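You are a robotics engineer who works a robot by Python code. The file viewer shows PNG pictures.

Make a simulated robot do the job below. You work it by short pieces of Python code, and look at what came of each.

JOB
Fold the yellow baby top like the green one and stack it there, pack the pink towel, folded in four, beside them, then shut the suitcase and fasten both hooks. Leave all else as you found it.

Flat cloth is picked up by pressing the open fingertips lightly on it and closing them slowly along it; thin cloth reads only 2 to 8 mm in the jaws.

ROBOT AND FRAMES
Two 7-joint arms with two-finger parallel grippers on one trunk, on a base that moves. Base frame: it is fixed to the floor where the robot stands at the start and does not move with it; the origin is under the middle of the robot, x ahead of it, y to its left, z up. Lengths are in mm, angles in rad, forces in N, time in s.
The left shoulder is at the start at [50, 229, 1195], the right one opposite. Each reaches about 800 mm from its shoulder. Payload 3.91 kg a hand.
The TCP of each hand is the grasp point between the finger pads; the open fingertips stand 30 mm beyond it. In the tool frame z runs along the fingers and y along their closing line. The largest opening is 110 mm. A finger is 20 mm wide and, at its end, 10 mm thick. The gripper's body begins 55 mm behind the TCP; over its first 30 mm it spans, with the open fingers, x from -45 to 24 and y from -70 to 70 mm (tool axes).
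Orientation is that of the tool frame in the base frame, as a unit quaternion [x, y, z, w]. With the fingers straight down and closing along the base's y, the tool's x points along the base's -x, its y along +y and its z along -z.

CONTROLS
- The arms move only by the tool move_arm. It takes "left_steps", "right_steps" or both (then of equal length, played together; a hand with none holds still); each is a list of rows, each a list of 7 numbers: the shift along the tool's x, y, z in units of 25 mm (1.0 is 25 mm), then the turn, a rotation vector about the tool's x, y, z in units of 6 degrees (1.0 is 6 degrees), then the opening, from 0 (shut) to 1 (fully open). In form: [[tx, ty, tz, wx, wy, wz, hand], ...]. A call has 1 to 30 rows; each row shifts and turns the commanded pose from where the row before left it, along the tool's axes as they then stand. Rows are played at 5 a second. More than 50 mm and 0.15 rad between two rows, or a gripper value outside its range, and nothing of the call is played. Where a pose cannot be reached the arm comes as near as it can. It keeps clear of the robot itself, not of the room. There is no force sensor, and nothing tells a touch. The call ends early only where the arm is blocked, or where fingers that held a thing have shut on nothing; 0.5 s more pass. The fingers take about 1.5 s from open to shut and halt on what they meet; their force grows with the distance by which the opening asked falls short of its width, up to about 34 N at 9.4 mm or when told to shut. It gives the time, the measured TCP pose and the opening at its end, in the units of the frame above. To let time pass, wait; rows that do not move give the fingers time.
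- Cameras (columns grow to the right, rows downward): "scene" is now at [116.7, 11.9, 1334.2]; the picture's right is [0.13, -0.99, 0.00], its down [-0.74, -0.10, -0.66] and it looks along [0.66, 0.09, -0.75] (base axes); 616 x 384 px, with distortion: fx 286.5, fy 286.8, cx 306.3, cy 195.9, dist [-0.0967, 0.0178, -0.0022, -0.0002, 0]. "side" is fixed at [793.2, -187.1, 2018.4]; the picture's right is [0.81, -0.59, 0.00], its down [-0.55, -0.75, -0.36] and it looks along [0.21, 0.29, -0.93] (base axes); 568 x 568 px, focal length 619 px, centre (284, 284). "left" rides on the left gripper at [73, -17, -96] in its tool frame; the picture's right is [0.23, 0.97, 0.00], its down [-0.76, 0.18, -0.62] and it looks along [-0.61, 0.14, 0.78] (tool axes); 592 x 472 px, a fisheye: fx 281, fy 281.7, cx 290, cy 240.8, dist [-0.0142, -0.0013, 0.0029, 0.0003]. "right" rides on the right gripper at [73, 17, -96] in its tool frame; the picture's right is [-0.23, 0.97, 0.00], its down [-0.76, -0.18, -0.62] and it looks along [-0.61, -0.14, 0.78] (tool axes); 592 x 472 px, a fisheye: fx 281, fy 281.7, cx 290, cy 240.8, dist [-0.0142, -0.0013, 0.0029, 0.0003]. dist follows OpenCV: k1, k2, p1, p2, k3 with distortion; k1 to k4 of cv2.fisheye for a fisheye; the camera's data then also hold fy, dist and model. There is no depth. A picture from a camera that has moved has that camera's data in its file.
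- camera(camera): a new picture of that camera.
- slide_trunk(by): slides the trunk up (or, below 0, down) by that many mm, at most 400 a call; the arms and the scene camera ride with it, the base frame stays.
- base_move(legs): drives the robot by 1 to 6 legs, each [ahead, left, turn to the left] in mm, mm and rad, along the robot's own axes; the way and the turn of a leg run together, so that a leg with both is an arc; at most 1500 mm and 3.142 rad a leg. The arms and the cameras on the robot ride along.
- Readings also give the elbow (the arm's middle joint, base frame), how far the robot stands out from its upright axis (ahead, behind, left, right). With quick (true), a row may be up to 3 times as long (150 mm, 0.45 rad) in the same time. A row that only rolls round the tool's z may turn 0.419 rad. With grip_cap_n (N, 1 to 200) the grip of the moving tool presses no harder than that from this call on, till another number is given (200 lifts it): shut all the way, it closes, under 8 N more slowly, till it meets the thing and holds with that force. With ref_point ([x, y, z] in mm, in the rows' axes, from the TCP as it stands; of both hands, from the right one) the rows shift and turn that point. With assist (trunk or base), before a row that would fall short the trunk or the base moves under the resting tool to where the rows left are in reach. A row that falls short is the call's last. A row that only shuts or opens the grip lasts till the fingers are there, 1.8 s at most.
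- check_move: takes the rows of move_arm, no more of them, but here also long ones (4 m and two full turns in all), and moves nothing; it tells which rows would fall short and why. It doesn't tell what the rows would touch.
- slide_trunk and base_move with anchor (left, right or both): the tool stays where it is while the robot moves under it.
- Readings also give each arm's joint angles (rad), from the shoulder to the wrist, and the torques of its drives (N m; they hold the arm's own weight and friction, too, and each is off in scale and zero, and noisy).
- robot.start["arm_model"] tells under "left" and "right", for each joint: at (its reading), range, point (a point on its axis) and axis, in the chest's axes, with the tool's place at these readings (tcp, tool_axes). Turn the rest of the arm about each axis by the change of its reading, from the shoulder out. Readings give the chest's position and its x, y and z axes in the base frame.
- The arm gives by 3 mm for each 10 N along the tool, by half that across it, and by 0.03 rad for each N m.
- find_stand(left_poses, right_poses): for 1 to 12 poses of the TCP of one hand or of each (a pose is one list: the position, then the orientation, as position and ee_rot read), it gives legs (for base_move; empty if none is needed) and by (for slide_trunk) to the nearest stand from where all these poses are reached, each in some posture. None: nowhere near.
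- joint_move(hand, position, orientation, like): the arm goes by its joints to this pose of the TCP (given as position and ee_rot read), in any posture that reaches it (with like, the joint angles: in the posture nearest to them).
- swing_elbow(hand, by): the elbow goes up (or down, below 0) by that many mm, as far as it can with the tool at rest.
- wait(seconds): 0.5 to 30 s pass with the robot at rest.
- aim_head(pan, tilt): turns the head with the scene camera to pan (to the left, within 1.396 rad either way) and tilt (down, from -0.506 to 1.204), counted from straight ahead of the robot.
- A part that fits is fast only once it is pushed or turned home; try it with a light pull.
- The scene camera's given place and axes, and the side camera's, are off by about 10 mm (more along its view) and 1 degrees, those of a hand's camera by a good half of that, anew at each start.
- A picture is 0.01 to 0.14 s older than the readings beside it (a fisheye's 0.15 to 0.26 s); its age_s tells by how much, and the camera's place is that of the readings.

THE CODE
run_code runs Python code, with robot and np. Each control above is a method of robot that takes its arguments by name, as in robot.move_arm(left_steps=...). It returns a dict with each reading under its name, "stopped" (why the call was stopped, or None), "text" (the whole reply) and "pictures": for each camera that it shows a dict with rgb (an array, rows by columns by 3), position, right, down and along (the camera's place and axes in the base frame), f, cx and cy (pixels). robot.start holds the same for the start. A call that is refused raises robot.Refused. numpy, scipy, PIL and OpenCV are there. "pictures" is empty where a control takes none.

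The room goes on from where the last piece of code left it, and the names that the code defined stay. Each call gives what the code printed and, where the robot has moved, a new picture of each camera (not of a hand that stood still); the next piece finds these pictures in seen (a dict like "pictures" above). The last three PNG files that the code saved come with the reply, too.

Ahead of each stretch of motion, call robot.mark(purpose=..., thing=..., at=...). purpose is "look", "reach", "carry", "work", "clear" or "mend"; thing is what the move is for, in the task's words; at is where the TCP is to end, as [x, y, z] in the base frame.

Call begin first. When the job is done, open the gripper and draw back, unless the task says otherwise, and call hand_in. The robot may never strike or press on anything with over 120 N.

Request:
begin()

```text
The code runs in /workdir/runs/start0.
clock: 0.0
left_position: [390.9, 146.5, 941.7]
left_ee_rot: [-0.003, 1.0, 0.0, -0.001]
left_opening: 110.0
left_joint angles: [1.154, 0.731, -1.299, 2.026, 1.29, -1.691, 1.239]
left_joint torques: [10.86, -0.37, 6.63, 1.34, 0.15, -0.13, 0.03]
left_elbow: [275.1, 422.0, 1101.0]
right_position: [519.7, -247.8, 913.1]
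right_ee_rot: [0.0, 1.0, 0.002, 0.002]
right_opening: 110.0
right_joint angles: [0.749, -0.335, 0.478, 1.477, -0.616, -2.009, -0.457]
right_joint torques: [12.4, -1.49, -2.38, 2.56, 0.06, 0.02, -0.04]
right_elbow: [264.1, -136.0, 990.0]
trunk travel left (down, up): [-415.0, 88.0]
robot x, y, heading: [-1.7, -3.3, -0.001]
stands out: [560.0, 300.0, 490.0, 320.0]
chest position: [0.2, 0.1, 1195.1]
chest axes: [[1.0, 0.0, 0.0], [0.0, 1.0, 0.0], [0.0, 0.0, 1.0]]
head pan, tilt: [0.134, 0.848]
at 0 s; pictures: scene, right, left, side
```

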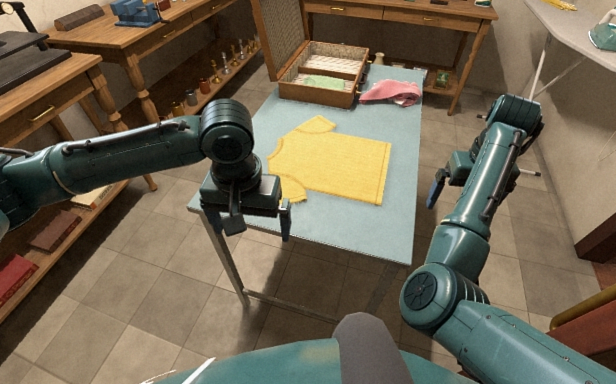

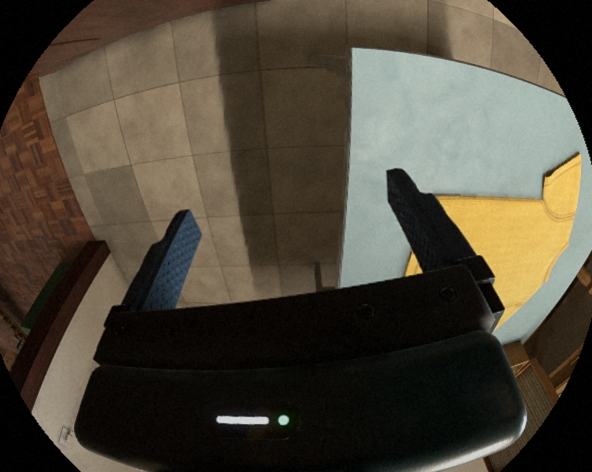

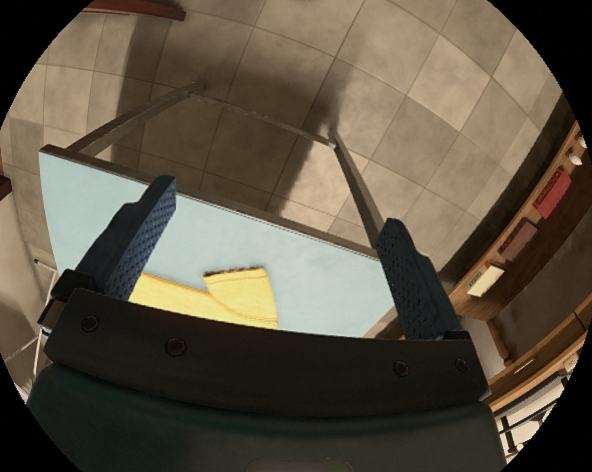

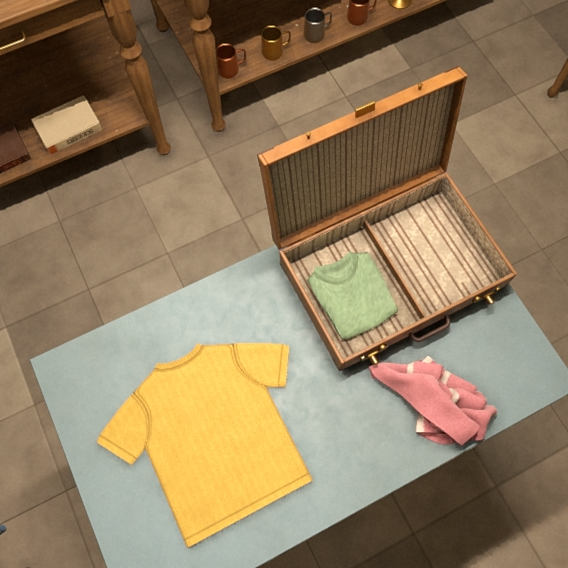

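```python
import numpy as np, cv2, json
from PIL import Image
S=robot.start
print(S.keys())
for k,v in S['pictures'].items():
    print(k,{a:(b if a!='rgb' else b.shape) for a,b in v.items()})
print(S['arm_model'])
def up(img,box,s,name):
    x0,y0,x1,y1=box
    im=Image.fromarray(img[y0:y1,x0:x1]).resize(((x1-x0)*s,(y1-y0)*s),Image.LANCZOS); im.save(name)
P0=S['pictures']
up(P0['side']['rgb'],(240,50,540,400),3,'a.png')
up(P0['side']['rgb'],(330,320,520,470),6,'b.png')
up(P0['scene']['rgb'],(230,0,450,130),5,'c.png')
```

```text
dict_keys(['stopped', 'text', 'clock', 'left_position', 'left_ee_rot', 'left_opening', 'left_joint angles', 'left_joint torques', 'left_elbow', 'right_position', 'right_ee_rot', 'right_opening', 'right_joint angles', 'right_joint torques', 'right_elbow', 'trunk travel left (down, up)', 'robot x, y, heading', 'stands out', 'chest position', 'chest axes', 'head pan, tilt', 'pictures', 'arm_model'])
scene {'position': array([ 116.7,   11.9, 1334.2]), 'right': array([ 0.1347, -0.9909,  0.    ]), 'down': array([-0.7429, -0.101 , -0.6618]), 'along': array([ 0.6557,  0.0891, -0.7497]), 'f': 286.5, 'cx': 306.3, 'cy': 195.9, 'fy': 286.8, 'dist': array([-0.0967,  0.0178, -0.0022, -0.0002,  0.    ]), 'model': 'radial', 'age_s': 0.055, 'rgb': (384, 616, 3)}
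right {'position': array([ 446. , -232. , 1009.1]), 'right': array([0.227 , 0.9739, 0.0035]), 'down': array([ 0.7592, -0.1793,  0.6257]), 'along': array([ 0.61  , -0.1394, -0.7801]), 'f': 281.0, 'cx': 290.0, 'cy': 240.8, 'fy': 281.7, 'dist': array([-0.0142, -0.0013,  0.0029,  0.0003]), 'model': 'fisheye', 'age_s': 0.182, 'rgb': (472, 592, 3)}
left {'position': array([ 318.8,  129.4, 1036.8]), 'right': array([-2.324e-01,  9.726e-01, -1.000e-04]), 'down': array([0.7615, 0.1821, 0.6221]), 'along': array([ 0.6051,  0.1444, -0.7829]), 'f': 281.0, 'cx': 290.0, 'cy': 240.8, 'fy': 281.7, 'dist': array([-0.0142, -0.0013,  0.0029,  0.0003]), 'model': 'fisheye', 'age_s': 0.223, 'rgb': (472, 592, 3)}
side {'position': array([ 793.2, -187.1, 2018.4]), 'right': array([ 0.8061, -0.5918,  0.    ]), 'down': array([-0.5526, -0.7527, -0.3579]), 'along': array([ 0.2118,  0.2885, -0.9338]), 'f': 619.4, 'cx': 284.0, 'cy': 284.0, 'age_s': 0.097, 'rgb': (568, 568, 3)}
{'left': {'at': [1.15366, 0.73182, -1.29818, 2.02563, 1.28962, -1.6914, 1.24006], 'range': [[-1.15192, 2.96706], [-0.40143, 2.56563], [-2.56563, 2.56563], [0.03491, 2.51327], [-2.86234, 2.86234], [-2.00713, 2.00713], [-3.00197, 3.00197]], 'point': [[50.0, 164.6, 0.0], [50.0, 229.0, 0.0], [113.3, 291.1, -28.0], [274.8, 421.8, -93.7], [324.6, 337.6, -87.8], [391.5, 146.4, -63.4], [391.4, 146.4, -118.4]], 'axis': [[0.0, -1.0, 0.0], [0.4051, 0.0, 0.9143], [-0.6801, -0.6683, 0.3014], [-0.2256, -0.2003, -0.9534], [-0.3277, 0.9372, -0.1194], [-0.944, -0.3299, 0.0016], [0.0019, -0.0004, 1.0]], 'slides': [False, False, False, False, False, False, False], 'tcp': [391.1, 146.5, -253.4], 'tool_axes': [[-1.0, -0.0054, 0.0019], [-0.0054, 1.0, 0.0004], [-0.0019, 0.0004, -1.0]]}, 'right': {'at': [0.74805, -0.33545, 0.47822, 1.47585, -0.61645, -2.00852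, -0.45728], 'range': [[-1.15192, 2.96706], [-0.40143, 2.56563], [-2.56563, 2.56563], [0.03491, 2.51327], [-2.86234, 2.86234], [-2.00713, 2.00713], [-3.00197, 3.00197]], 'point': [[50.0, -164.6, 0.0], [50.0, -229.0, 0.0], [109.7, -198.4, -64.4], [264.2, -135.6, -204.7], [353.4, -166.8, -178.6], [518.9, -248.7, -91.9], [519.1, -248.5, -146.9]], 'axis': [[0.0, -1.0, 0.0], [-0.733, 0.0, -0.6803], [0.6423, 0.3292, -0.6921], [-0.1385, -0.8383, -0.5273], [0.8113, -0.4014, 0.4251], [-0.4414, -0.8973, -0.0048], [0.0033, 0.0038, -1.0]], 'slides': [False, False, False, False, False, False, False], 'tcp': [519.6, -248.0, -281.9], 'tool_axes': [[-1.0, -0.0001, -0.0033], [-0.0001, 1.0, 0.0038], [0.0033, 0.0038, -1.0]]}}
at 0 s; pictures: a.png, b.png, c.png
```

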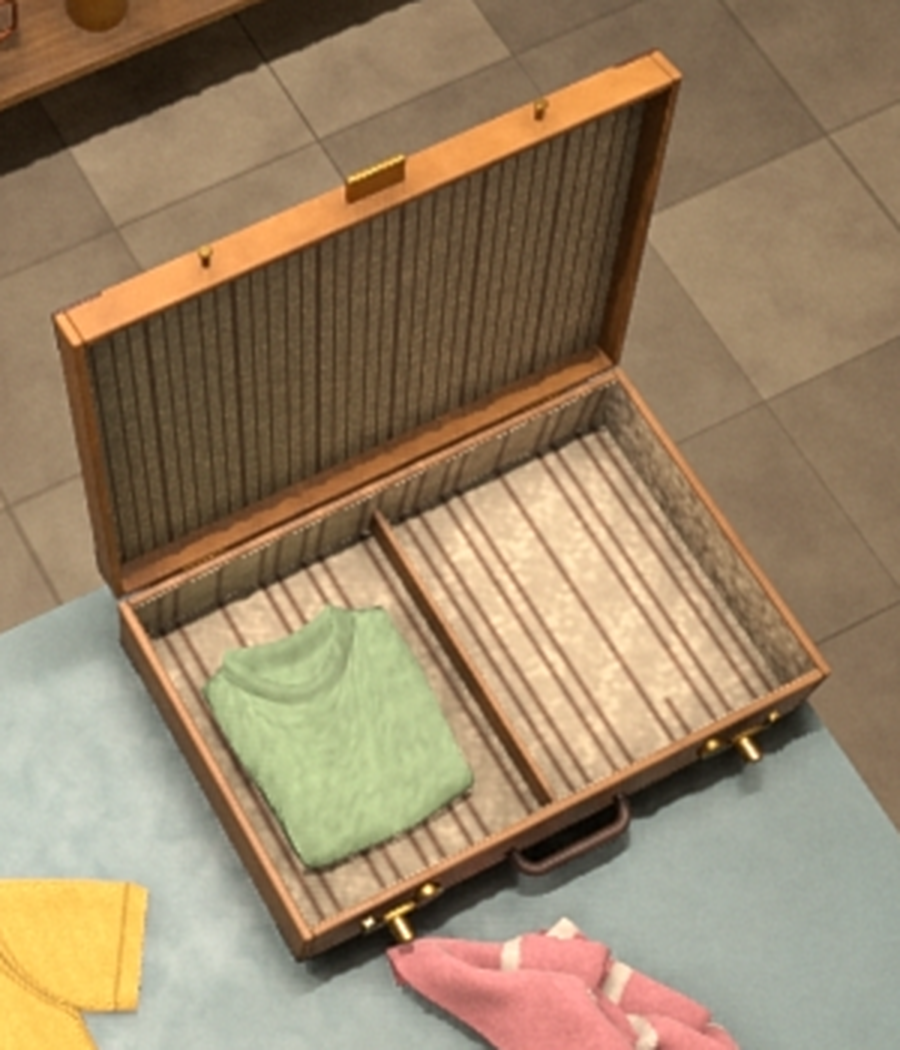

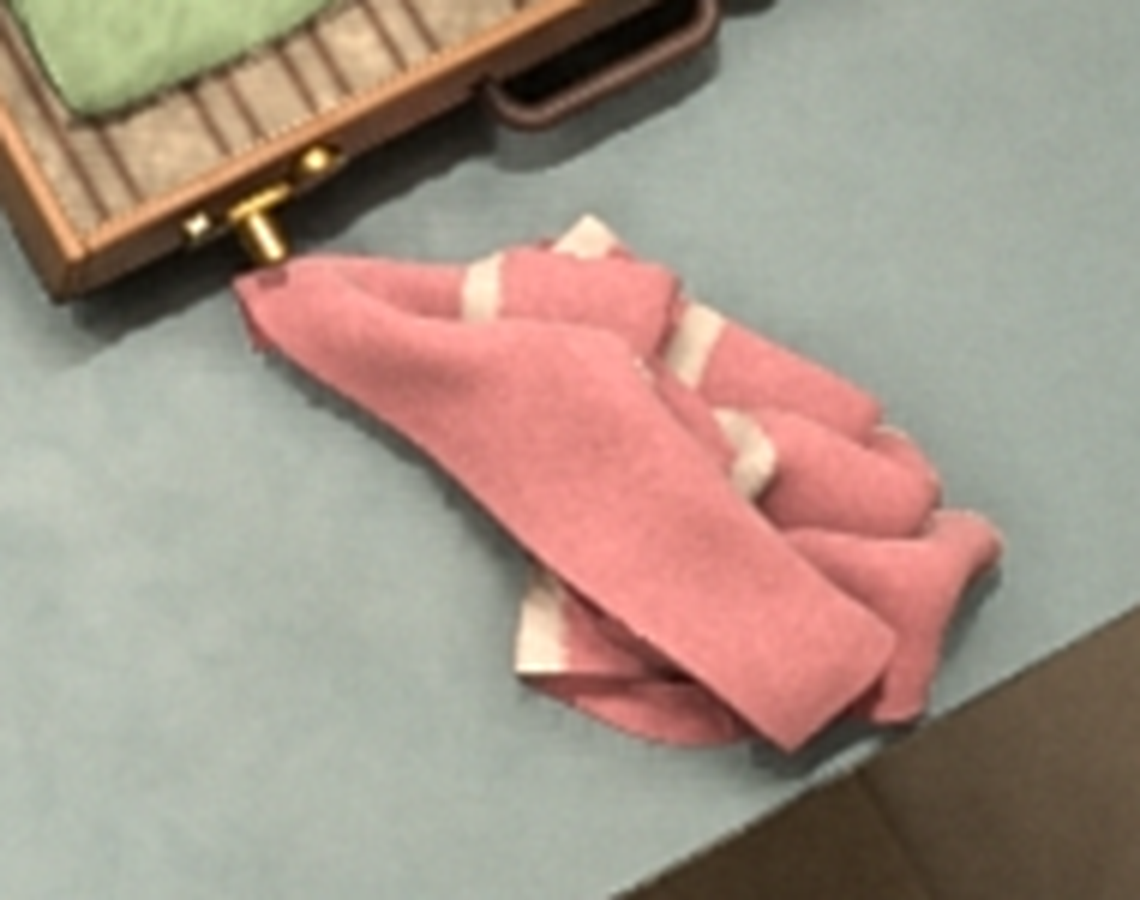

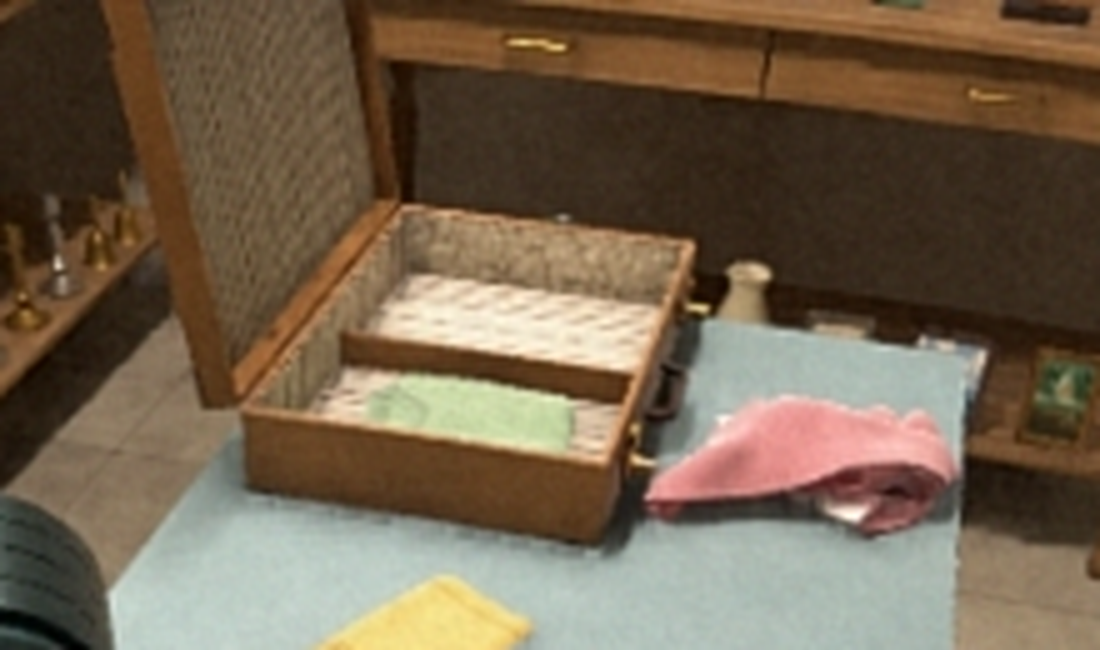

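```python
from scipy.spatial.transform import Rotation as Rot
from scipy.optimize import least_squares
np.set_printoptions(precision=1,suppress=True,linewidth=150)
def Kof(c): return np.array([[c['f'],0,c['cx']],[0,c.get('fy',c['f']),c['cy']],[0,0,1.]])
def Rof(c): return np.array([c['right'],c['down'],c['along']]).T
def ray(c,uv):
    p=np.array(uv,float).reshape(-1,1,2); K=Kof(c)
    if c.get('model')=='fisheye': n=cv2.fisheye.undistortPoints(p,K,np.array(c['dist'],float))
    elif 'dist' in c: n=cv2.undistortPointsIter(p,K,np.array(c['dist'],float),None,None,(3,100,1e-9))
    else: n=cv2.undistortPoints(p,K,None)
    n=n.reshape(-1,2); d=np.c_[n,np.ones(len(n))]@Rof(c).T
    d/=np.linalg.norm(d,axis=1)[:,None]
    return d if np.ndim(uv)>1 else d[0]
def proj(c,X):
    X=np.array(X,float); one=X.ndim==1; X=X.reshape(-1,3)
    q=(X-c['position'])@Rof(c); K=Kof(c)
    if c.get('model')=='fisheye':
        r=np.hypot(q[:,0],q[:,1]); th=np.arctan2(r,q[:,2]); k=c['dist']
        td=th*(1+k[0]*th**2+k[1]*th**4+k[2]*th**6+k[3]*th**8); s=td/np.maximum(r,1e-9)
        uv=np.c_[K[0,0]*q[:,0]*s+K[0,2],K[1,1]*q[:,1]*s+K[1,2]]
    else:
        x=q[:,0]/q[:,2]; y=q[:,1]/q[:,2]
        if 'dist' in c:
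            k1,k2,p1,p2,k3=c['dist']; r2=x*x+y*y; f=1+k1*r2+k2*r2**2+k3*r2**3
            x,y=x*f+2*p1*x*y+p2*(r2+2*x*x), y*f+p1*(r2+2*y*y)+2*p2*x*y
        uv=np.c_[K[0,0]*x+K[0,2],K[1,1]*y+K[1,2]]
    return uv[0] if one else uv
def onz(c,uv,z):
    d=ray(c,uv); o=np.array(c['position'])
    t=(z-o[2])/d[...,2]
    return o+d*np.array(t)[...,None]
def tri(*obs):
    A=np.zeros((3,3)); b=np.zeros(3)
    for c,uv in obs:
        d=ray(c,uv); M=np.eye(3)-np.outer(d,d); A+=M; b+=M@c['position']
    X=np.linalg.solve(A,b)
    return X,[np.round(proj(c,X)-uv,1) for c,uv in obs]
def grid(img,box,s,name,step=10):
    x0,y0,x1,y1=box
    im=cv2.resize(img[y0:y1,x0:x1],None,fx=s,fy=s,interpolation=cv2.INTER_CUBIC).copy()
    for x in range((x0//step+1)*step,x1,step):
        X=int((x-x0+.5)*s); cv2.line(im,(X,0),(X,6),(255,255,255),1)
        if x%(2*step)==0: cv2.putText(im,str(x),(X-12,18),0,0.4,(255,255,255),1)
    for y in range((y0//step+1)*step,y1,step):
        Y=int((y-y0+.5)*s); cv2.line(im,(0,Y),(6,Y),(255,255,255),1)
        if y%(2*step)==0: cv2.putText(im,str(y),(8,Y+4),0,0.4,(255,255,255),1)
    Image.fromarray(im).save(name)
sc,sd,L,R=P0['scene'],P0['side'],P0['left'],P0['right']
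print('hem near',tri((sc,(382,205)),(sd,(189,546))))
print('hem far',tri((sc,(391,143)),(sd,(311,481))))
print('sleeve far',tri((sc,(319,115)),(sd,(289,344))))
print('sleeve far2',tri((sc,(335,126)),(sd,(286,387))))
print('table near left',tri((sc,(188,208)),(sd,(31,359))))
print('table near right',tri((sc,(411,264)),(R,(352,47)),(L,(39,151))))
print('sleeve near',tri((sd,(133,463)),(L,(204,276)),(R,(545,178))))
print('sleeve near2',tri((sd,(97,441)),(L,(266,268)),(R,(580,154))))
print('case fl',tri((sc,(352.5,94)),(sd,(341.5,363))))
print('case fr',tri((sc,(369,48)),(sd,(516,273))))
print('case bl',tri((sc,(278.5,81.5)),(sd,(280,250))))
print('case br',tri((sc,(310,41)),(sd,(446,173))))
grid(sd['rgb'],(60,320,340,568),4,'a.png')
grid(sc['rgb'],(170,90,450,280),4,'b.png')
```

```text
hem near (array([ 622.3, -119.3,  751.5]), [array([-1.2, -0.4]), array([0.5, 1.8])])
hem far (array([ 878.4, -159.6,  762.3]), [array([-0.1, -0. ]), array([0.1, 0.2])])
sleeve far (array([1007.2,   86.8,  760.7]), [array([0., 0.]), array([-0. , -0.1])])
sleeve far2 (array([949.1,  21.7, 758.7]), [array([1.1, 0.3]), array([-1. , -1.7])])
table near left (array([550.7, 391.8, 737.8]), [array([1.2, 0.3]), array([-1.1, -1.1])])
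table near right (array([ 451.2, -180.2,  765.8]), [array([ 0.5, -2.4]), array([0.3, 0. ]), array([ 1.1, -4. ])])
sleeve near (array([616.4,  74.6, 764.7]), [array([-1.4,  0.1]), array([ 0.1, -1.9]), array([-0.5,  3.2])])
sleeve near2 (array([582.3, 155.7, 762.2]), [array([-1.2, -1.5]), array([-2.3, -1.6]), array([-0.1,  0.9])])
case fl (array([1055.9,  -22.1,  826.2]), [array([-0.6, -0.2]), array([0.6, 1.1])])
case fr (array([1459. ,  -86.6,  838.2]), [array([-0.3, -0.1]), array([0.4, 0.7])])
case bl (array([1101.1,  248. ,  830.4]), [array([0.4, 0.1]), array([-0.4, -0.5])])
case br (array([1502.6,  180.5,  836.4]), [array([0.5, 0.2]), array([-0.6, -0.9])])
at 0 s; pictures: a.png, b.png
```

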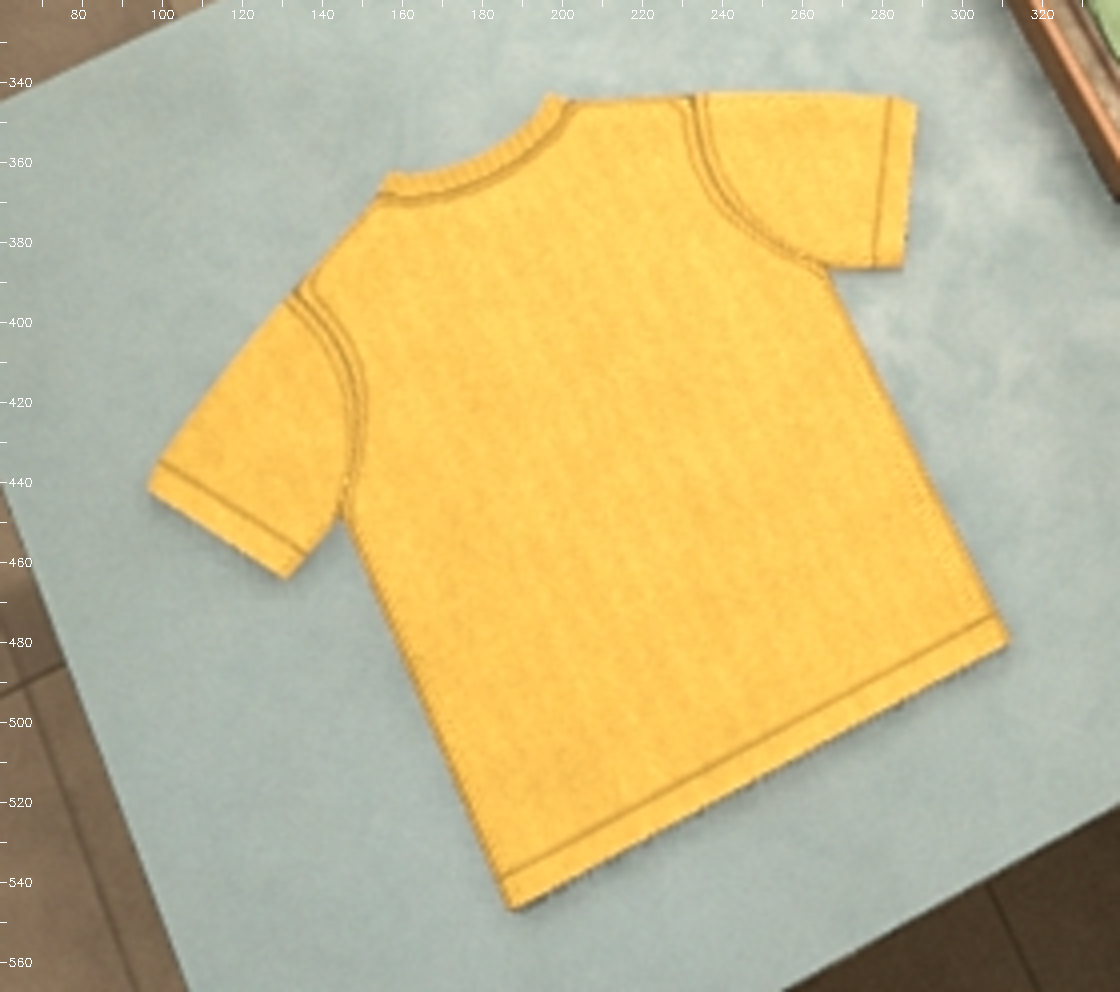

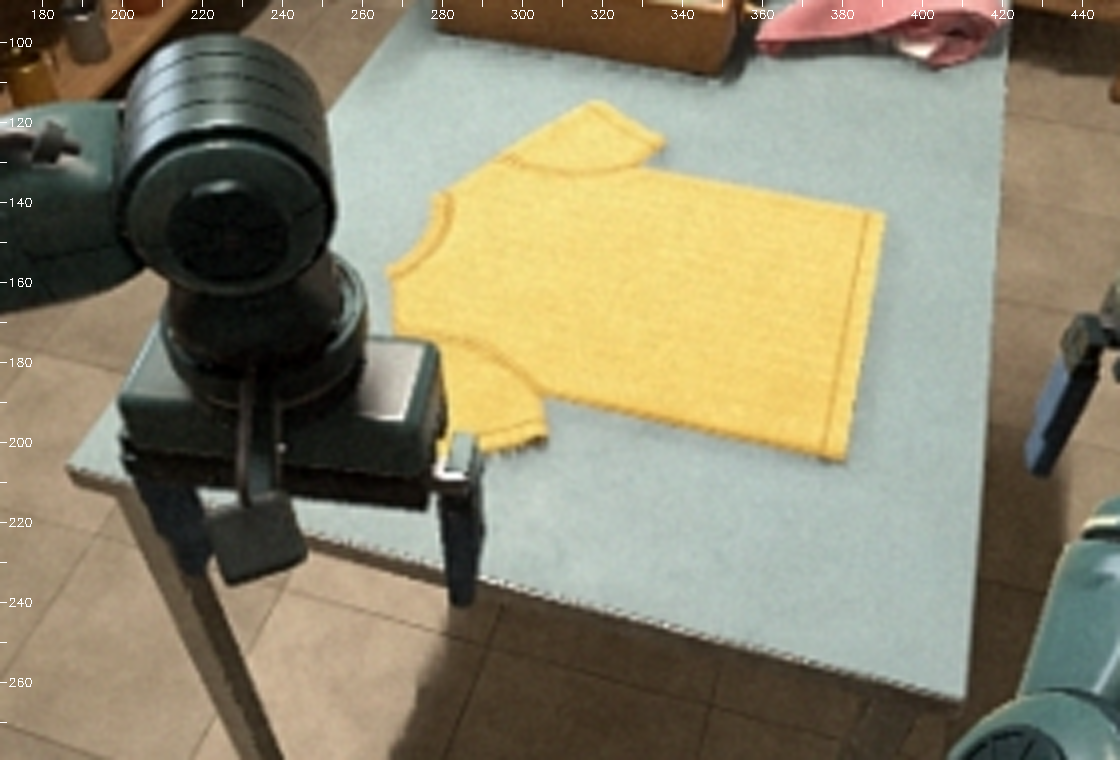

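```python
ZT=757
for n,uv in dict(nl=(31,359),l2=(277,246),near2=(107,568),r1=(255,568),r2=(568,396),far1=(511,286),far2=(568,383)).items():
    print(n,onz(sd,uv,ZT))
for n,uv in dict(nl=(188,208),nr=(411,264),fr=(422.5,71),fl=(370,64),l2=(277,85)).items():
    print('scene',n,onz(sc,uv,ZT))
pts=dict(hemN=(187.5,547),hemF=(311.5,480.5),pitN=(145.5,448),pitF=(266,387),slN_lo=(131,464),slN_hi=(96,441),slF_lo=(285,386),slF_hi=(288.5,345),shN=(132,392),shF=(233,342.5),neckN=(156,362),neckF=(197,343),neckC=(178,358.5))
Y={k:onz(sd,v,ZT+3) for k,v in pts.items()}
o=(Y['hemN']+Y['hemF'])/2; ex=Y['hemF']-Y['hemN']; print(np.linalg.norm(ex),np.degrees(np.arctan2(ex[1],ex[0]))); ex/=np.linalg.norm(ex); ey=np.array([-ex[1],ex[0],0])
for k,v in Y.items(): print(k,v,np.round([(v-o)@ex,(v-o)@ey]))
g=dict(bl=(344,338.5),br=(397.5,313),tl=(308,279),tr=(368,252),nl=(315,266.5),nr=(350,251.5))
for k,v in g.items():
    v=onz(sd,v,780); print('green',k,v,np.round([(v-o)@ex,(v-o)@ey]))
for k,v in dict(fl=(341.5,363),fr=(516,273),bl=(280,250),br=(446,173)).items():
    v=onz(sd,v,833); print('case',k,v,np.round([(v-o)@ex,(v-o)@ey]))
grid(sd['rgb'],(290,230,420,360),8,'a.png')
grid(sc['rgb'],(400,0,616,384),3,'b.png')
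```

```text
nl [555.2 379.7 757. ]
l2 [1120.5  285.1  757. ]
near2 [480.8 -57.9 757. ]
r1 [ 702.1 -220.3  757. ]
r2 [1401.4 -337.4  757. ]
far1 [1475.1  -93.8  757. ]
far2 [1420.8 -318.4  757. ]
scene nl [537.1 383.3 757. ]
scene nr [ 450.  -181.4  757. ]
scene fr [1450.7 -346.4  757. ]
scene fl [1479.8 -105.2  757. ]
scene l2 [1214.3  284.2  757. ]
262.360018433472 -9.356816080609471
hemN [ 621.2 -116.3  760. ] [-131.    0.]
hemF [ 880.  -158.9  760. ] [131.   0.]
pitN [652.8  83.9 760. ] [-133.  203.]
pitF [915.4  41.6 760. ] [133. 204.]
slN_lo [613.9  74.7 760. ] [-169.  187.]
slN_hi [580.8 153.5 760. ] [-215.  260.]
slF_lo [948.   20.3 760. ] [169. 188.]
slF_hi [1005.2   85.7  760. ] [215. 262.]
shN [689.2 195.  760. ] [-115.  318.]
shF [914.5 159.  760. ] [113. 319.]
neckN [761.9 219.2 760. ] [-47. 354.]
neckF [852.9 202.8 760. ] [ 46. 353.]
neckC [802.7 198.4 760. ] [ -3. 340.]
green bl [1102.7   24.5  780. ] [321. 217.]
green br [1227.9    1.6  780. ] [448. 215.]
green tl [1122.4  174.3  780. ] [316. 368.]
green tr [1266.3  147.3  780. ] [463. 365.]
green nl [1152.2  188.5  780. ] [343. 387.]
green nr [1235.3  171.5  780. ] [428. 384.]
case fl [1054.8  -20.6  833. ] [281. 165.]
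case fr [1462.4  -84.6  833. ] [694. 168.]
case bl [1100.4  245.5  833. ] [283. 435.]
case br [1504.3  179.   833. ] [692. 435.]
at 0 s; pictures: a.png, b.png
```

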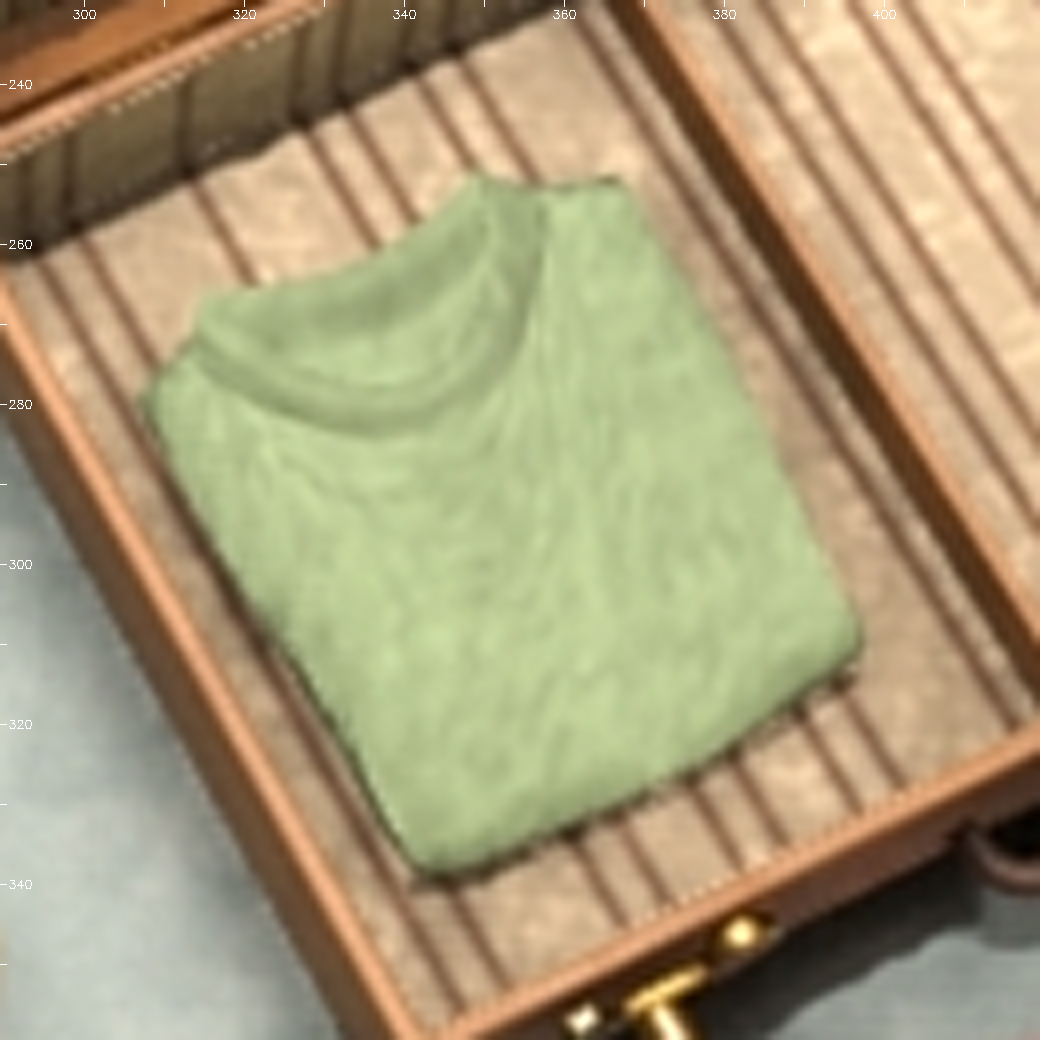

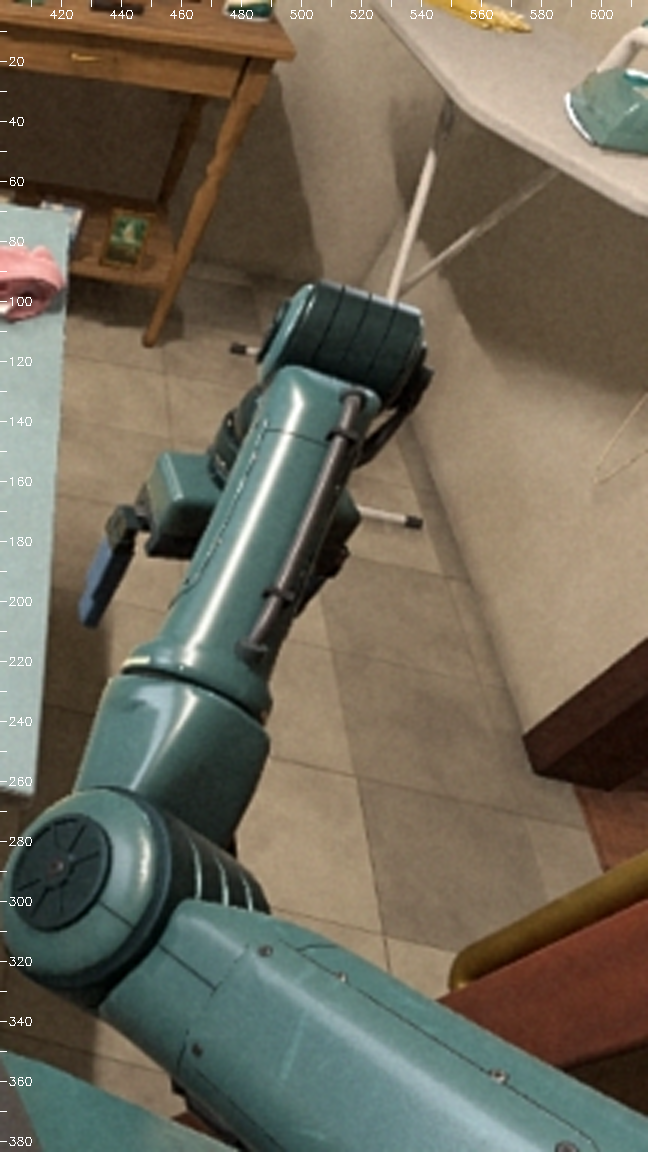

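```python
for n,uv in dict(wall1=(575,246),wall2=(535,140),corner=(515,105),ironfoot1=(476,116),ironfoot2=(540,174),benchleg=(449,115),door=(578,258)).items():
    print(n,onz(sc,uv,0))
robot.mark(purpose="look",thing="floor beside the table",at=[520,-248,913])
r=robot.aim_head(pan=-0.9,tilt=0.75)
print(r['text'])
H1=r['pictures']['scene']
grid(H1['rgb'],(0,0,616,384),2,'a.png',20)
```

```text
wall1 [ 1104.6 -1427.3     0. ]
wall2 [ 2126.6 -1586.6     0. ]
corner [ 2666.  -1615.4     0. ]
ironfoot1 [ 2395.5 -1166.7     0. ]
ironfoot2 [ 1710.1 -1454.9     0. ]
benchleg [2366.6 -922.8    0. ]
door [ 1023.1 -1407.1     0. ]
clock: 1.7
left_position: [390.9, 146.5, 941.7]
left_ee_rot: [-0.003, 1.0, 0.0, -0.001]
left_opening: 110.0
left_joint angles: [1.154, 0.731, -1.299, 2.026, 1.29, -1.691, 1.239]
left_joint torques: [10.74, -0.46, 6.59, 1.36, 0.16, -0.14, 0.04]
left_elbow: [275.1, 422.0, 1101.0]
right_position: [519.7, -247.8, 913.1]
right_ee_rot: [0.0, 1.0, 0.002, 0.002]
right_opening: 110.0
right_joint angles: [0.749, -0.335, 0.478, 1.477, -0.616, -2.009, -0.457]
right_joint torques: [12.26, -1.32, -2.22, 2.53, 0.09, 0.01, -0.03]
right_elbow: [264.1, -136.0, 990.0]
trunk travel left (down, up): [-415.0, 88.0]
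robot x, y, heading: [-1.7, -3.3, -0.001]
stands out: [560.0, 300.0, 490.0, 320.0]
chest position: [0.2, 0.1, 1195.1]
chest axes: [[1.0, 0.0, 0.0], [0.0, 1.0, 0.0], [0.0, 0.0, 1.0]]
head pan, tilt: [-0.901, 0.752]
Traceback (most recent call last):
  File "code4", line 7, in <module>
    H1=r['pictures']['scene']
       ~~~~~~~~~~~~~^^^^^^^^^
KeyError: 'scene'
at 2 s; pictures: scene, side
```

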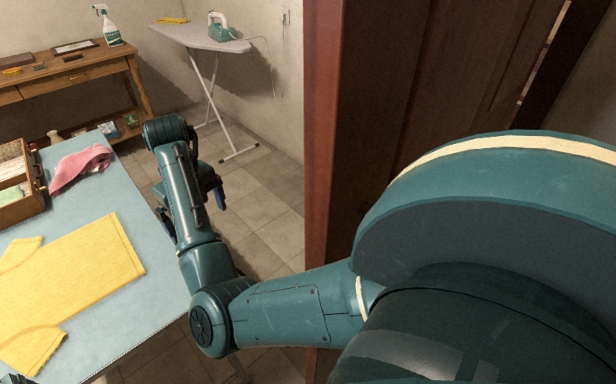

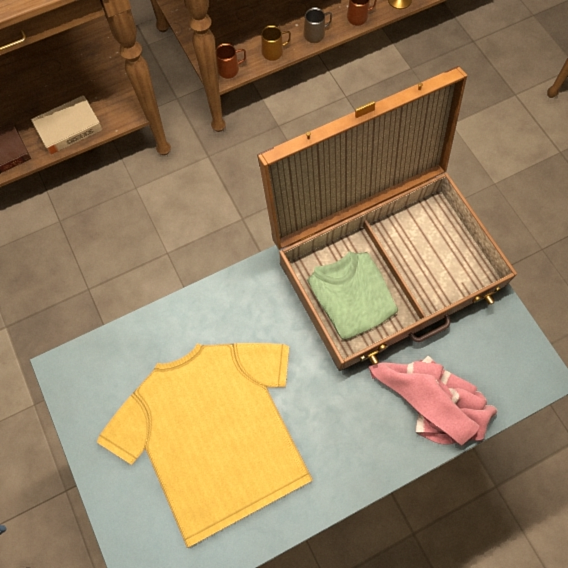

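```python
H1=seen['scene']
print({a:b for a,b in H1.items() if a!='rgb'})
for uv in [(304,10),(305,200),(306,380),(345,10),(327,250),(318,380)]:
    d=ray(H1,uv); print(uv,np.degrees(np.arctan2(d[1],d[0])),np.degrees(np.arcsin(d[2])))
for uv in [(548,333),(616,300),(575,355),(616,337)]:
    d=ray(sc,uv); print('sc',uv,np.degrees(np.arctan2(d[1],d[0])),np.degrees(np.arcsin(d[2])))
for uv in [(40,75),(130,42),(270,0),(108,243),(95,240)]:
    print('R',uv,onz(R,uv,0))
for uv in [(184,17),(183,8),(100,12)]:
    print('L',uv,onz(L,uv,0))
for uv in [(221,161),(258,145),(303,165),(200,100)]:
    print('H',uv,onz(H1,uv,0))
def bright(img,g=0.6): return (255*(img/255.)**g).astype(np.uint8)
grid(bright(H1['rgb']),(0,0,616,384),2,'a.png',20)
grid(bright(R['rgb']),(0,0,592,472),2,'b.png',20)
grid(bright(L['rgb']),(0,0,592,472),2,'c.png',20)
```

```text
{'position': array([  87.5,  -73.6, 1342.9]), 'right': array([-0.8, -0.6,  0. ]), 'down': array([-0.4,  0.5, -0.7]), 'along': array([ 0.5, -0.6, -0.7]), 'f': 286.5, 'cx': 306.3, 'cy': 195.9, 'fy': 286.8, 'dist': array([-0.1,  0. , -0. , -0. ,  0. ]), 'model': 'radial', 'age_s': 0.04}
(304, 10) -51.21579996502258 -9.193796189130202
(305, 200) -51.251320916396956 -43.92071589202964
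(306, 380) -51.39821816355828 -76.99443042983968
(345, 10) -58.35178218677718 -9.085095304818658
(327, 250) -58.505650233479415 -53.64211884671893
(318, 380) -60.57797817187495 -76.84436710325083
sc (548, 333) -66.25142639226631 -48.73228919769478
sc (616, 300) -66.18570425553318 -38.86888047887178
sc (575, 355) -71.88062177824786 -47.41939439761342
sc (616, 337) -71.25592443626255 -41.88063428374928
R (40, 75) [   72.2 -1272.3     0. ]
R (130, 42) [ 199.2 -769.3   -0. ]
R (270, 0) [ 244.3 -248.1    0. ]
R (108, 243) [ 1022.4 -1379.9     0. ]
R (95, 240) [  981.5 -1461.9     0. ]
L (184, 17) [ 234.9 -272.6    0. ]
L (183, 8) [ 199.4 -283.6    0. ]
L (100, 12) [ 197.4 -652.9    0. ]
H (221, 161) [ 1763.3 -1094.4     0. ]
H (258, 145) [ 1694.1 -1439.3     0. ]
H (303, 165) [ 1216.2 -1457.1     0. ]
H (200, 100) [ 2859.  -1681.2     0. ]
at 2 s; pictures: a.png, b.png, c.png
```

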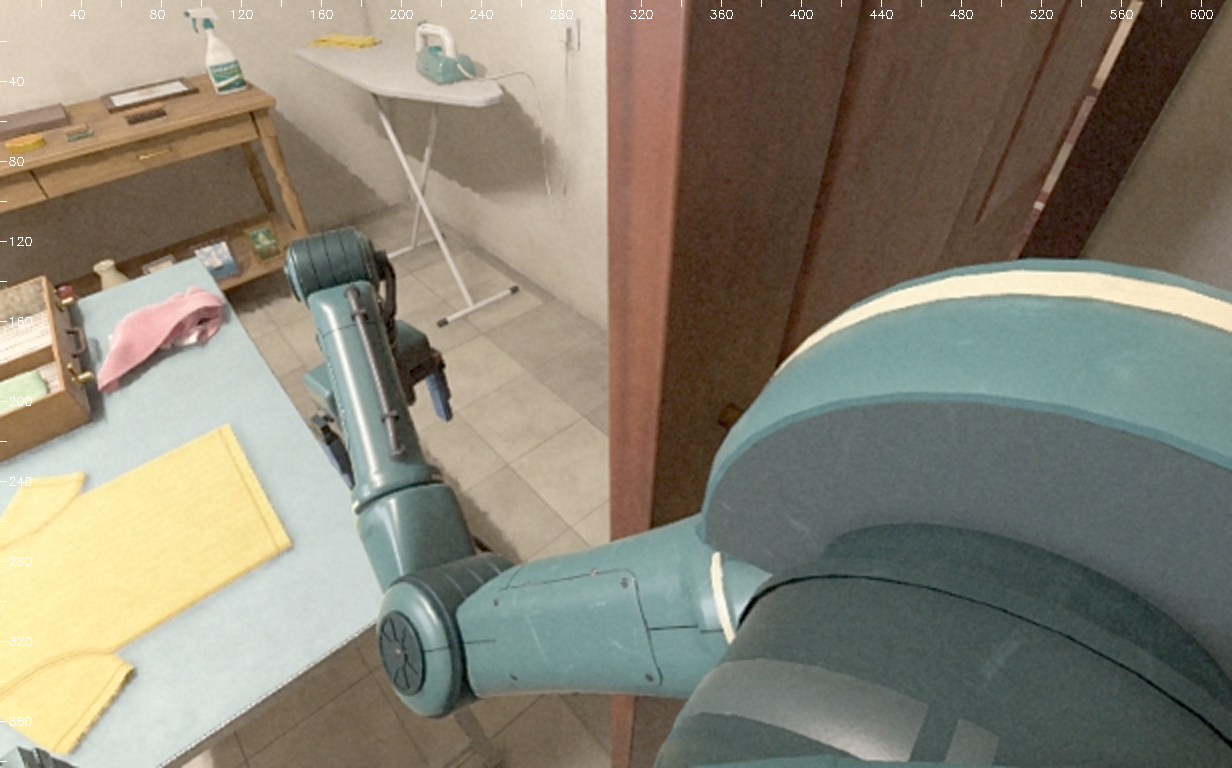

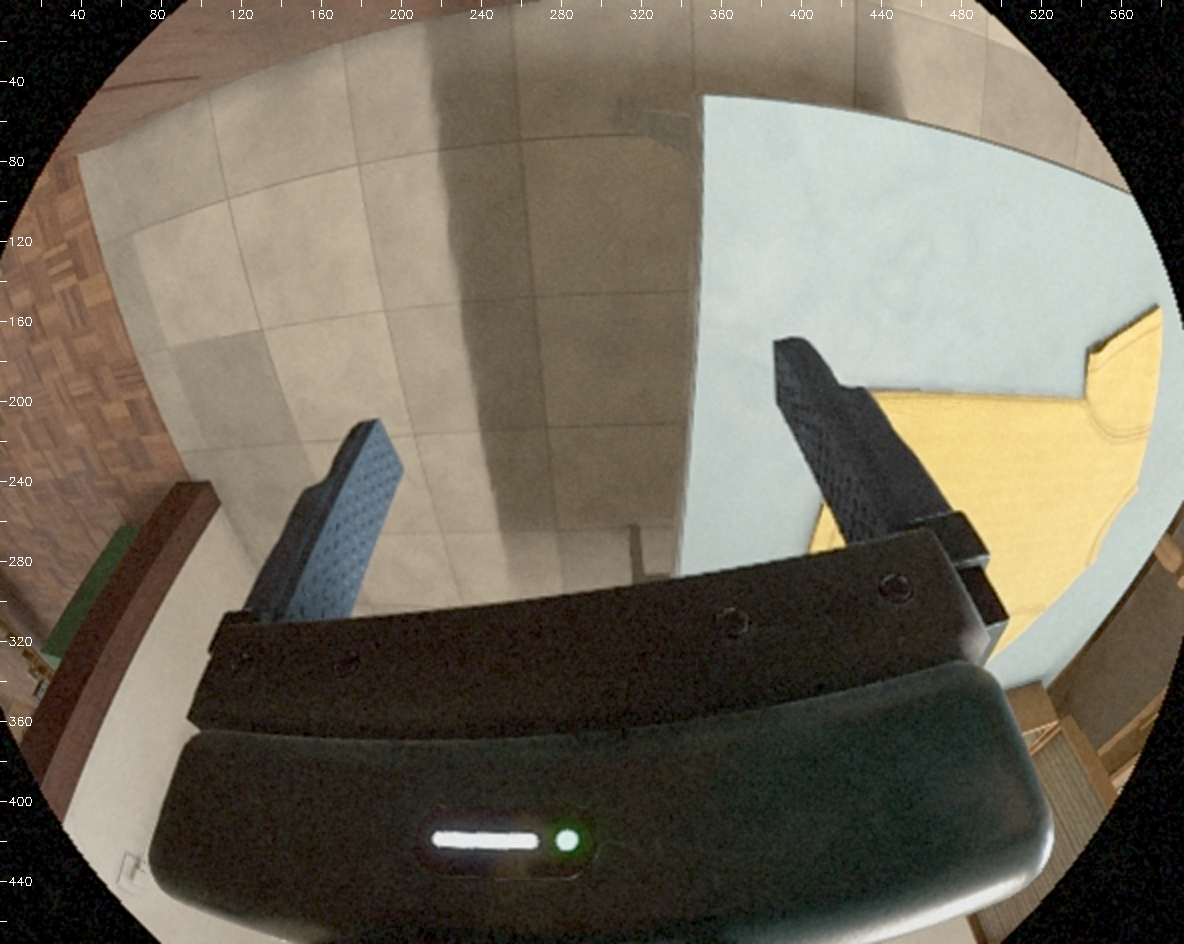

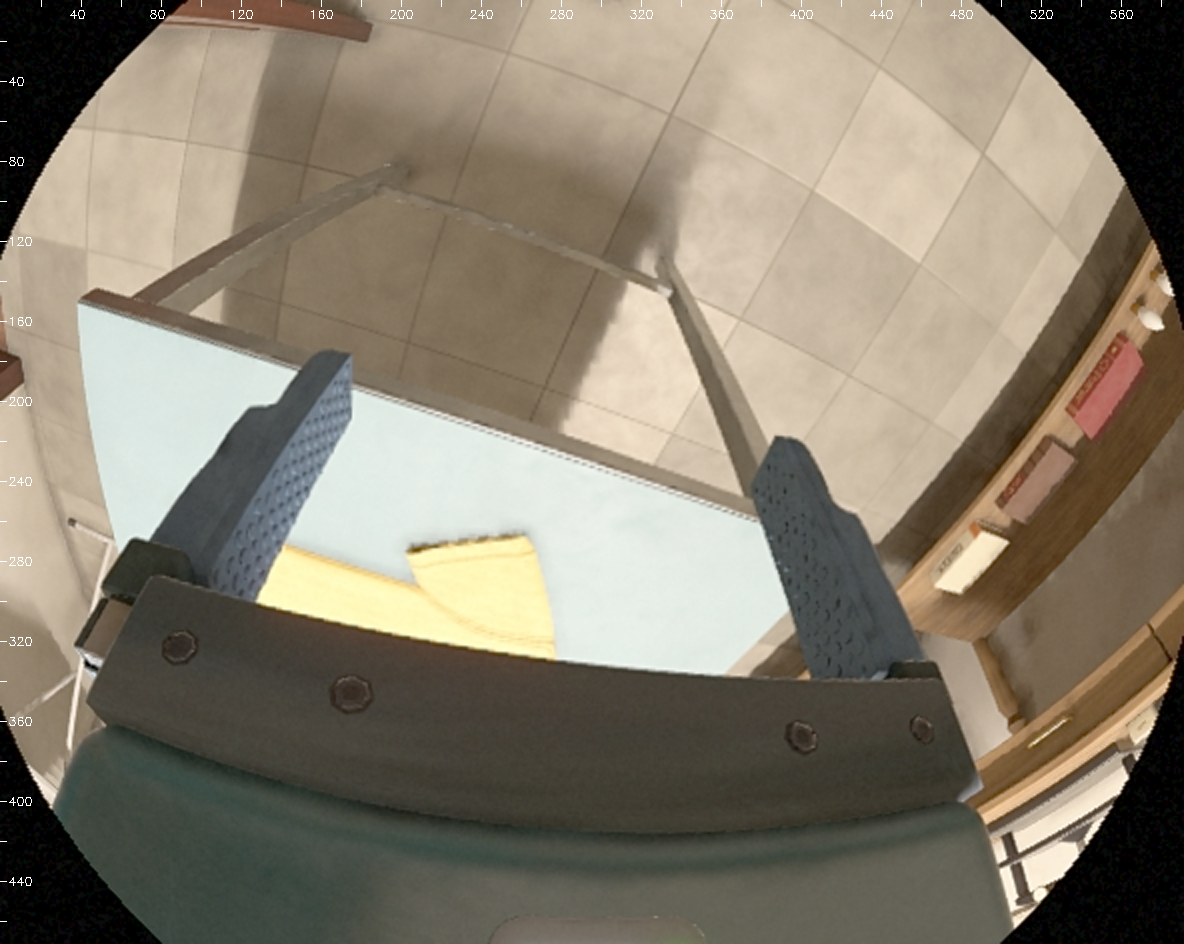

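```python
np.set_printoptions(precision=3,suppress=True,linewidth=150)
def T(p): 
    p=np.array(p,float); return np.round([(p[:2]-o[:2])@ex[:2],(p[:2]-o[:2])@ey[:2]]+list(p[2:]))
robot.mark(purpose="look",thing="aisle left of the table",at=[391,146,942])
r=robot.aim_head(pan=0.65,tilt=0.55)
H2=robot.camera(camera='scene')['pictures']['scene']
grid(bright(H2['rgb'],.8),(0,0,616,384),2,'a.png',20)
for uv in [(163,153),(218,129),(553,95),(162,30)]:
    print(uv,T(onz(sd,uv,0)))
for uv in [(154,189),(247,305),(449,115)]:
    print('sc',uv,T(onz(sc,uv,0)))
print('lid',tri((sd,(259,154)),(sc,(251,0))))
```

```text
(163, 153) [ 232. 1331.    0.]
(218, 129) [ 463. 1334.    0.]
(553, 95) [1710.  880.    0.]
(162, 30) [ 460. 1881.    0.]
sc (154, 189) [ 240. 1357.   -0.]
sc (247, 305) [-263.  456.    0.]
sc (449, 115) [1722. -512.    0.]
lid (array([1110.421,  320.181, 1095.667]), [array([-0.6, -0.7]), array([0.5, 0.2])])
at 4 s; pictures: scene, side, a.png
```

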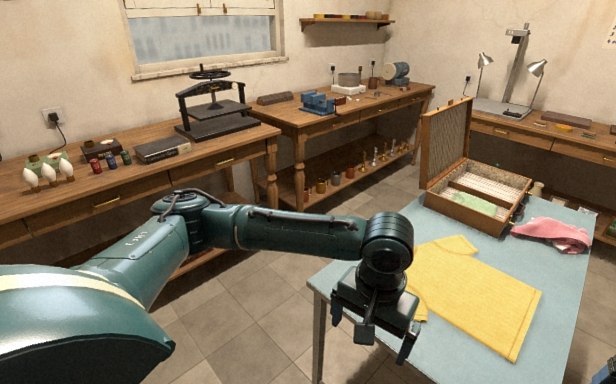

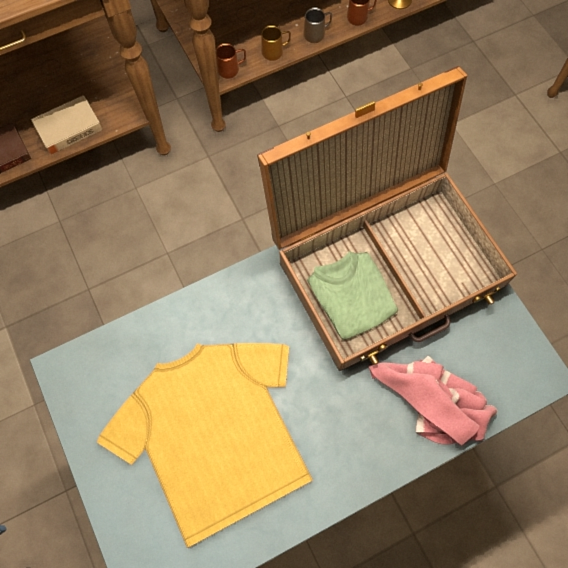

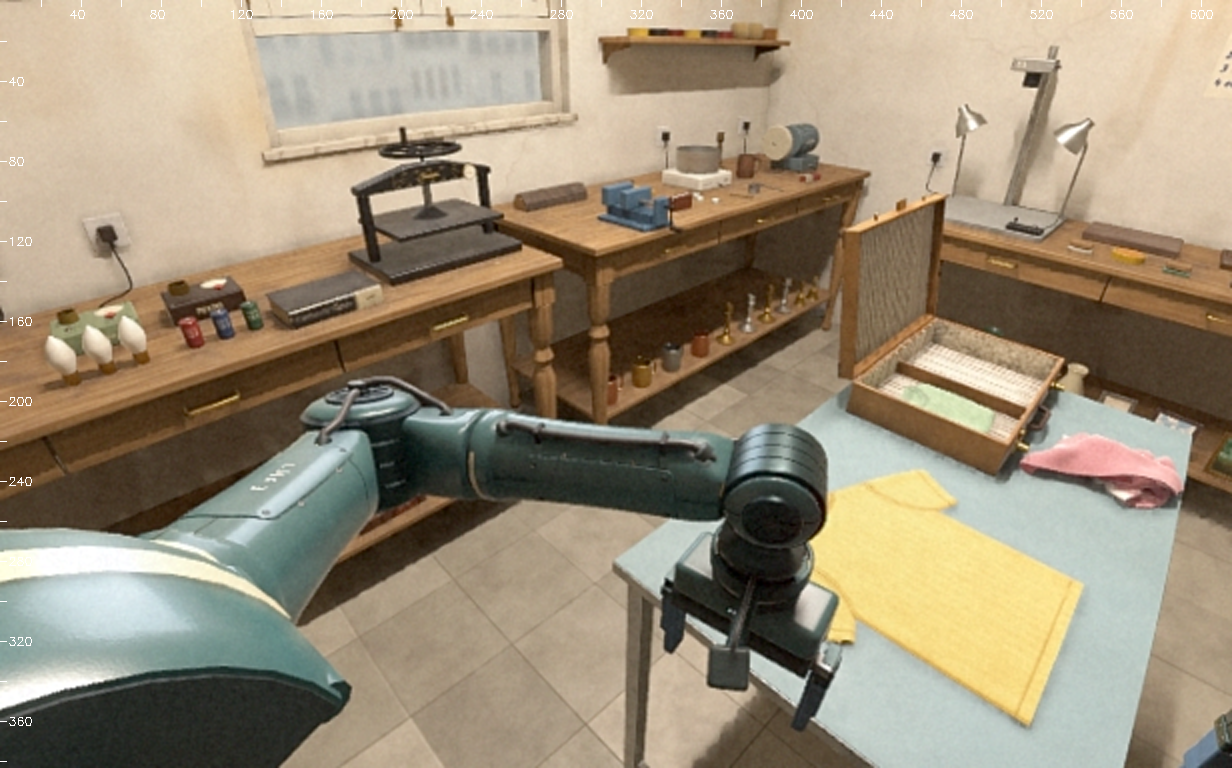

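```python
for uv in [(100,10),(200,0),(290,0),(400,0),(480,20)]:
    print(uv,onz(L,uv,0),onz(L,uv,300), onz(R,uv,0))
# crossbar, legs
print('legR',T(onz(L,(203,84),0)),'legL',T(onz(L,(331,128),0)))
print('bar',tri((L,(335,146)),(sc,(245,291))))
print('bench corner',tri((H2,(281,131)),(sc,(103,56))))
print('bench2 corner',tri((H2,(299,126)),(sc,(123,52))))
for uv in [(281,131),(0,221),(299,126),(435,86)]: print(uv,T(onz(H2,uv,850)),T(onz(H2,uv,900)))
print(T([0,0,0]),T([235,-260,0]),T([200,-280,0]))
help(robot.move_arm)
print([a for a in dir(robot) if not a.startswith('_')])
```

```text
(100, 10) [ 188.584 -654.402    0.   ] [ 226.262 -427.607  300.   ] [  -1.264 -852.591    0.   ]
(200, 0) [ 165.49  -225.819    0.   ] [ 209.85  -123.036  300.   ] [ 163.978 -471.361    0.   ]
(290, 0) [122.751  82.313   0.   ] [179.478  95.937 300.   ] [ 260.433 -185.062    0.   ]
(400, 0) [-10.912 445.2     0.   ] [ 84.491 353.823 300.   ] [301.79  189.167   0.   ]
(480, 20) [-108.982  782.472    0.   ] [ 14.798 593.504 300.   ] [363.105 526.408   0.   ]
legR [-257.  -61.    0.] legL [-267.  445.    0.]
bar (array([605.386, 364.39 ,  67.973]), [array([-0.2,  0. ]), array([-0.1,  0. ])])
bench corner (array([1315.719, 1155.999,  814.98 ]), [array([ 0.3, -0.3]), array([-0.3,  0.5])])
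bench2 corner (array([1238.989,  964.719,  884.397]), [array([-0.4,  2.8]), array([-1. , -3.6])])
(281, 131) [ 278. 1284.  850.] [ 186. 1168.  900.]
(0, 221) [-926. 1271.  850.] [-900. 1156.  900.]
(299, 126) [ 407. 1280.  850.] [ 303. 1164.  900.]
(435, 86) [2268. 1324.  850.] [1982. 1204.  900.]
[-763.   14.    0.] [-489. -205.    0.] [-520. -230.    0.]
Help on function call in module __main__:

call(**given)

['Refused', 'start']
at 4 s; pictures: none, as the robot has not moved
```

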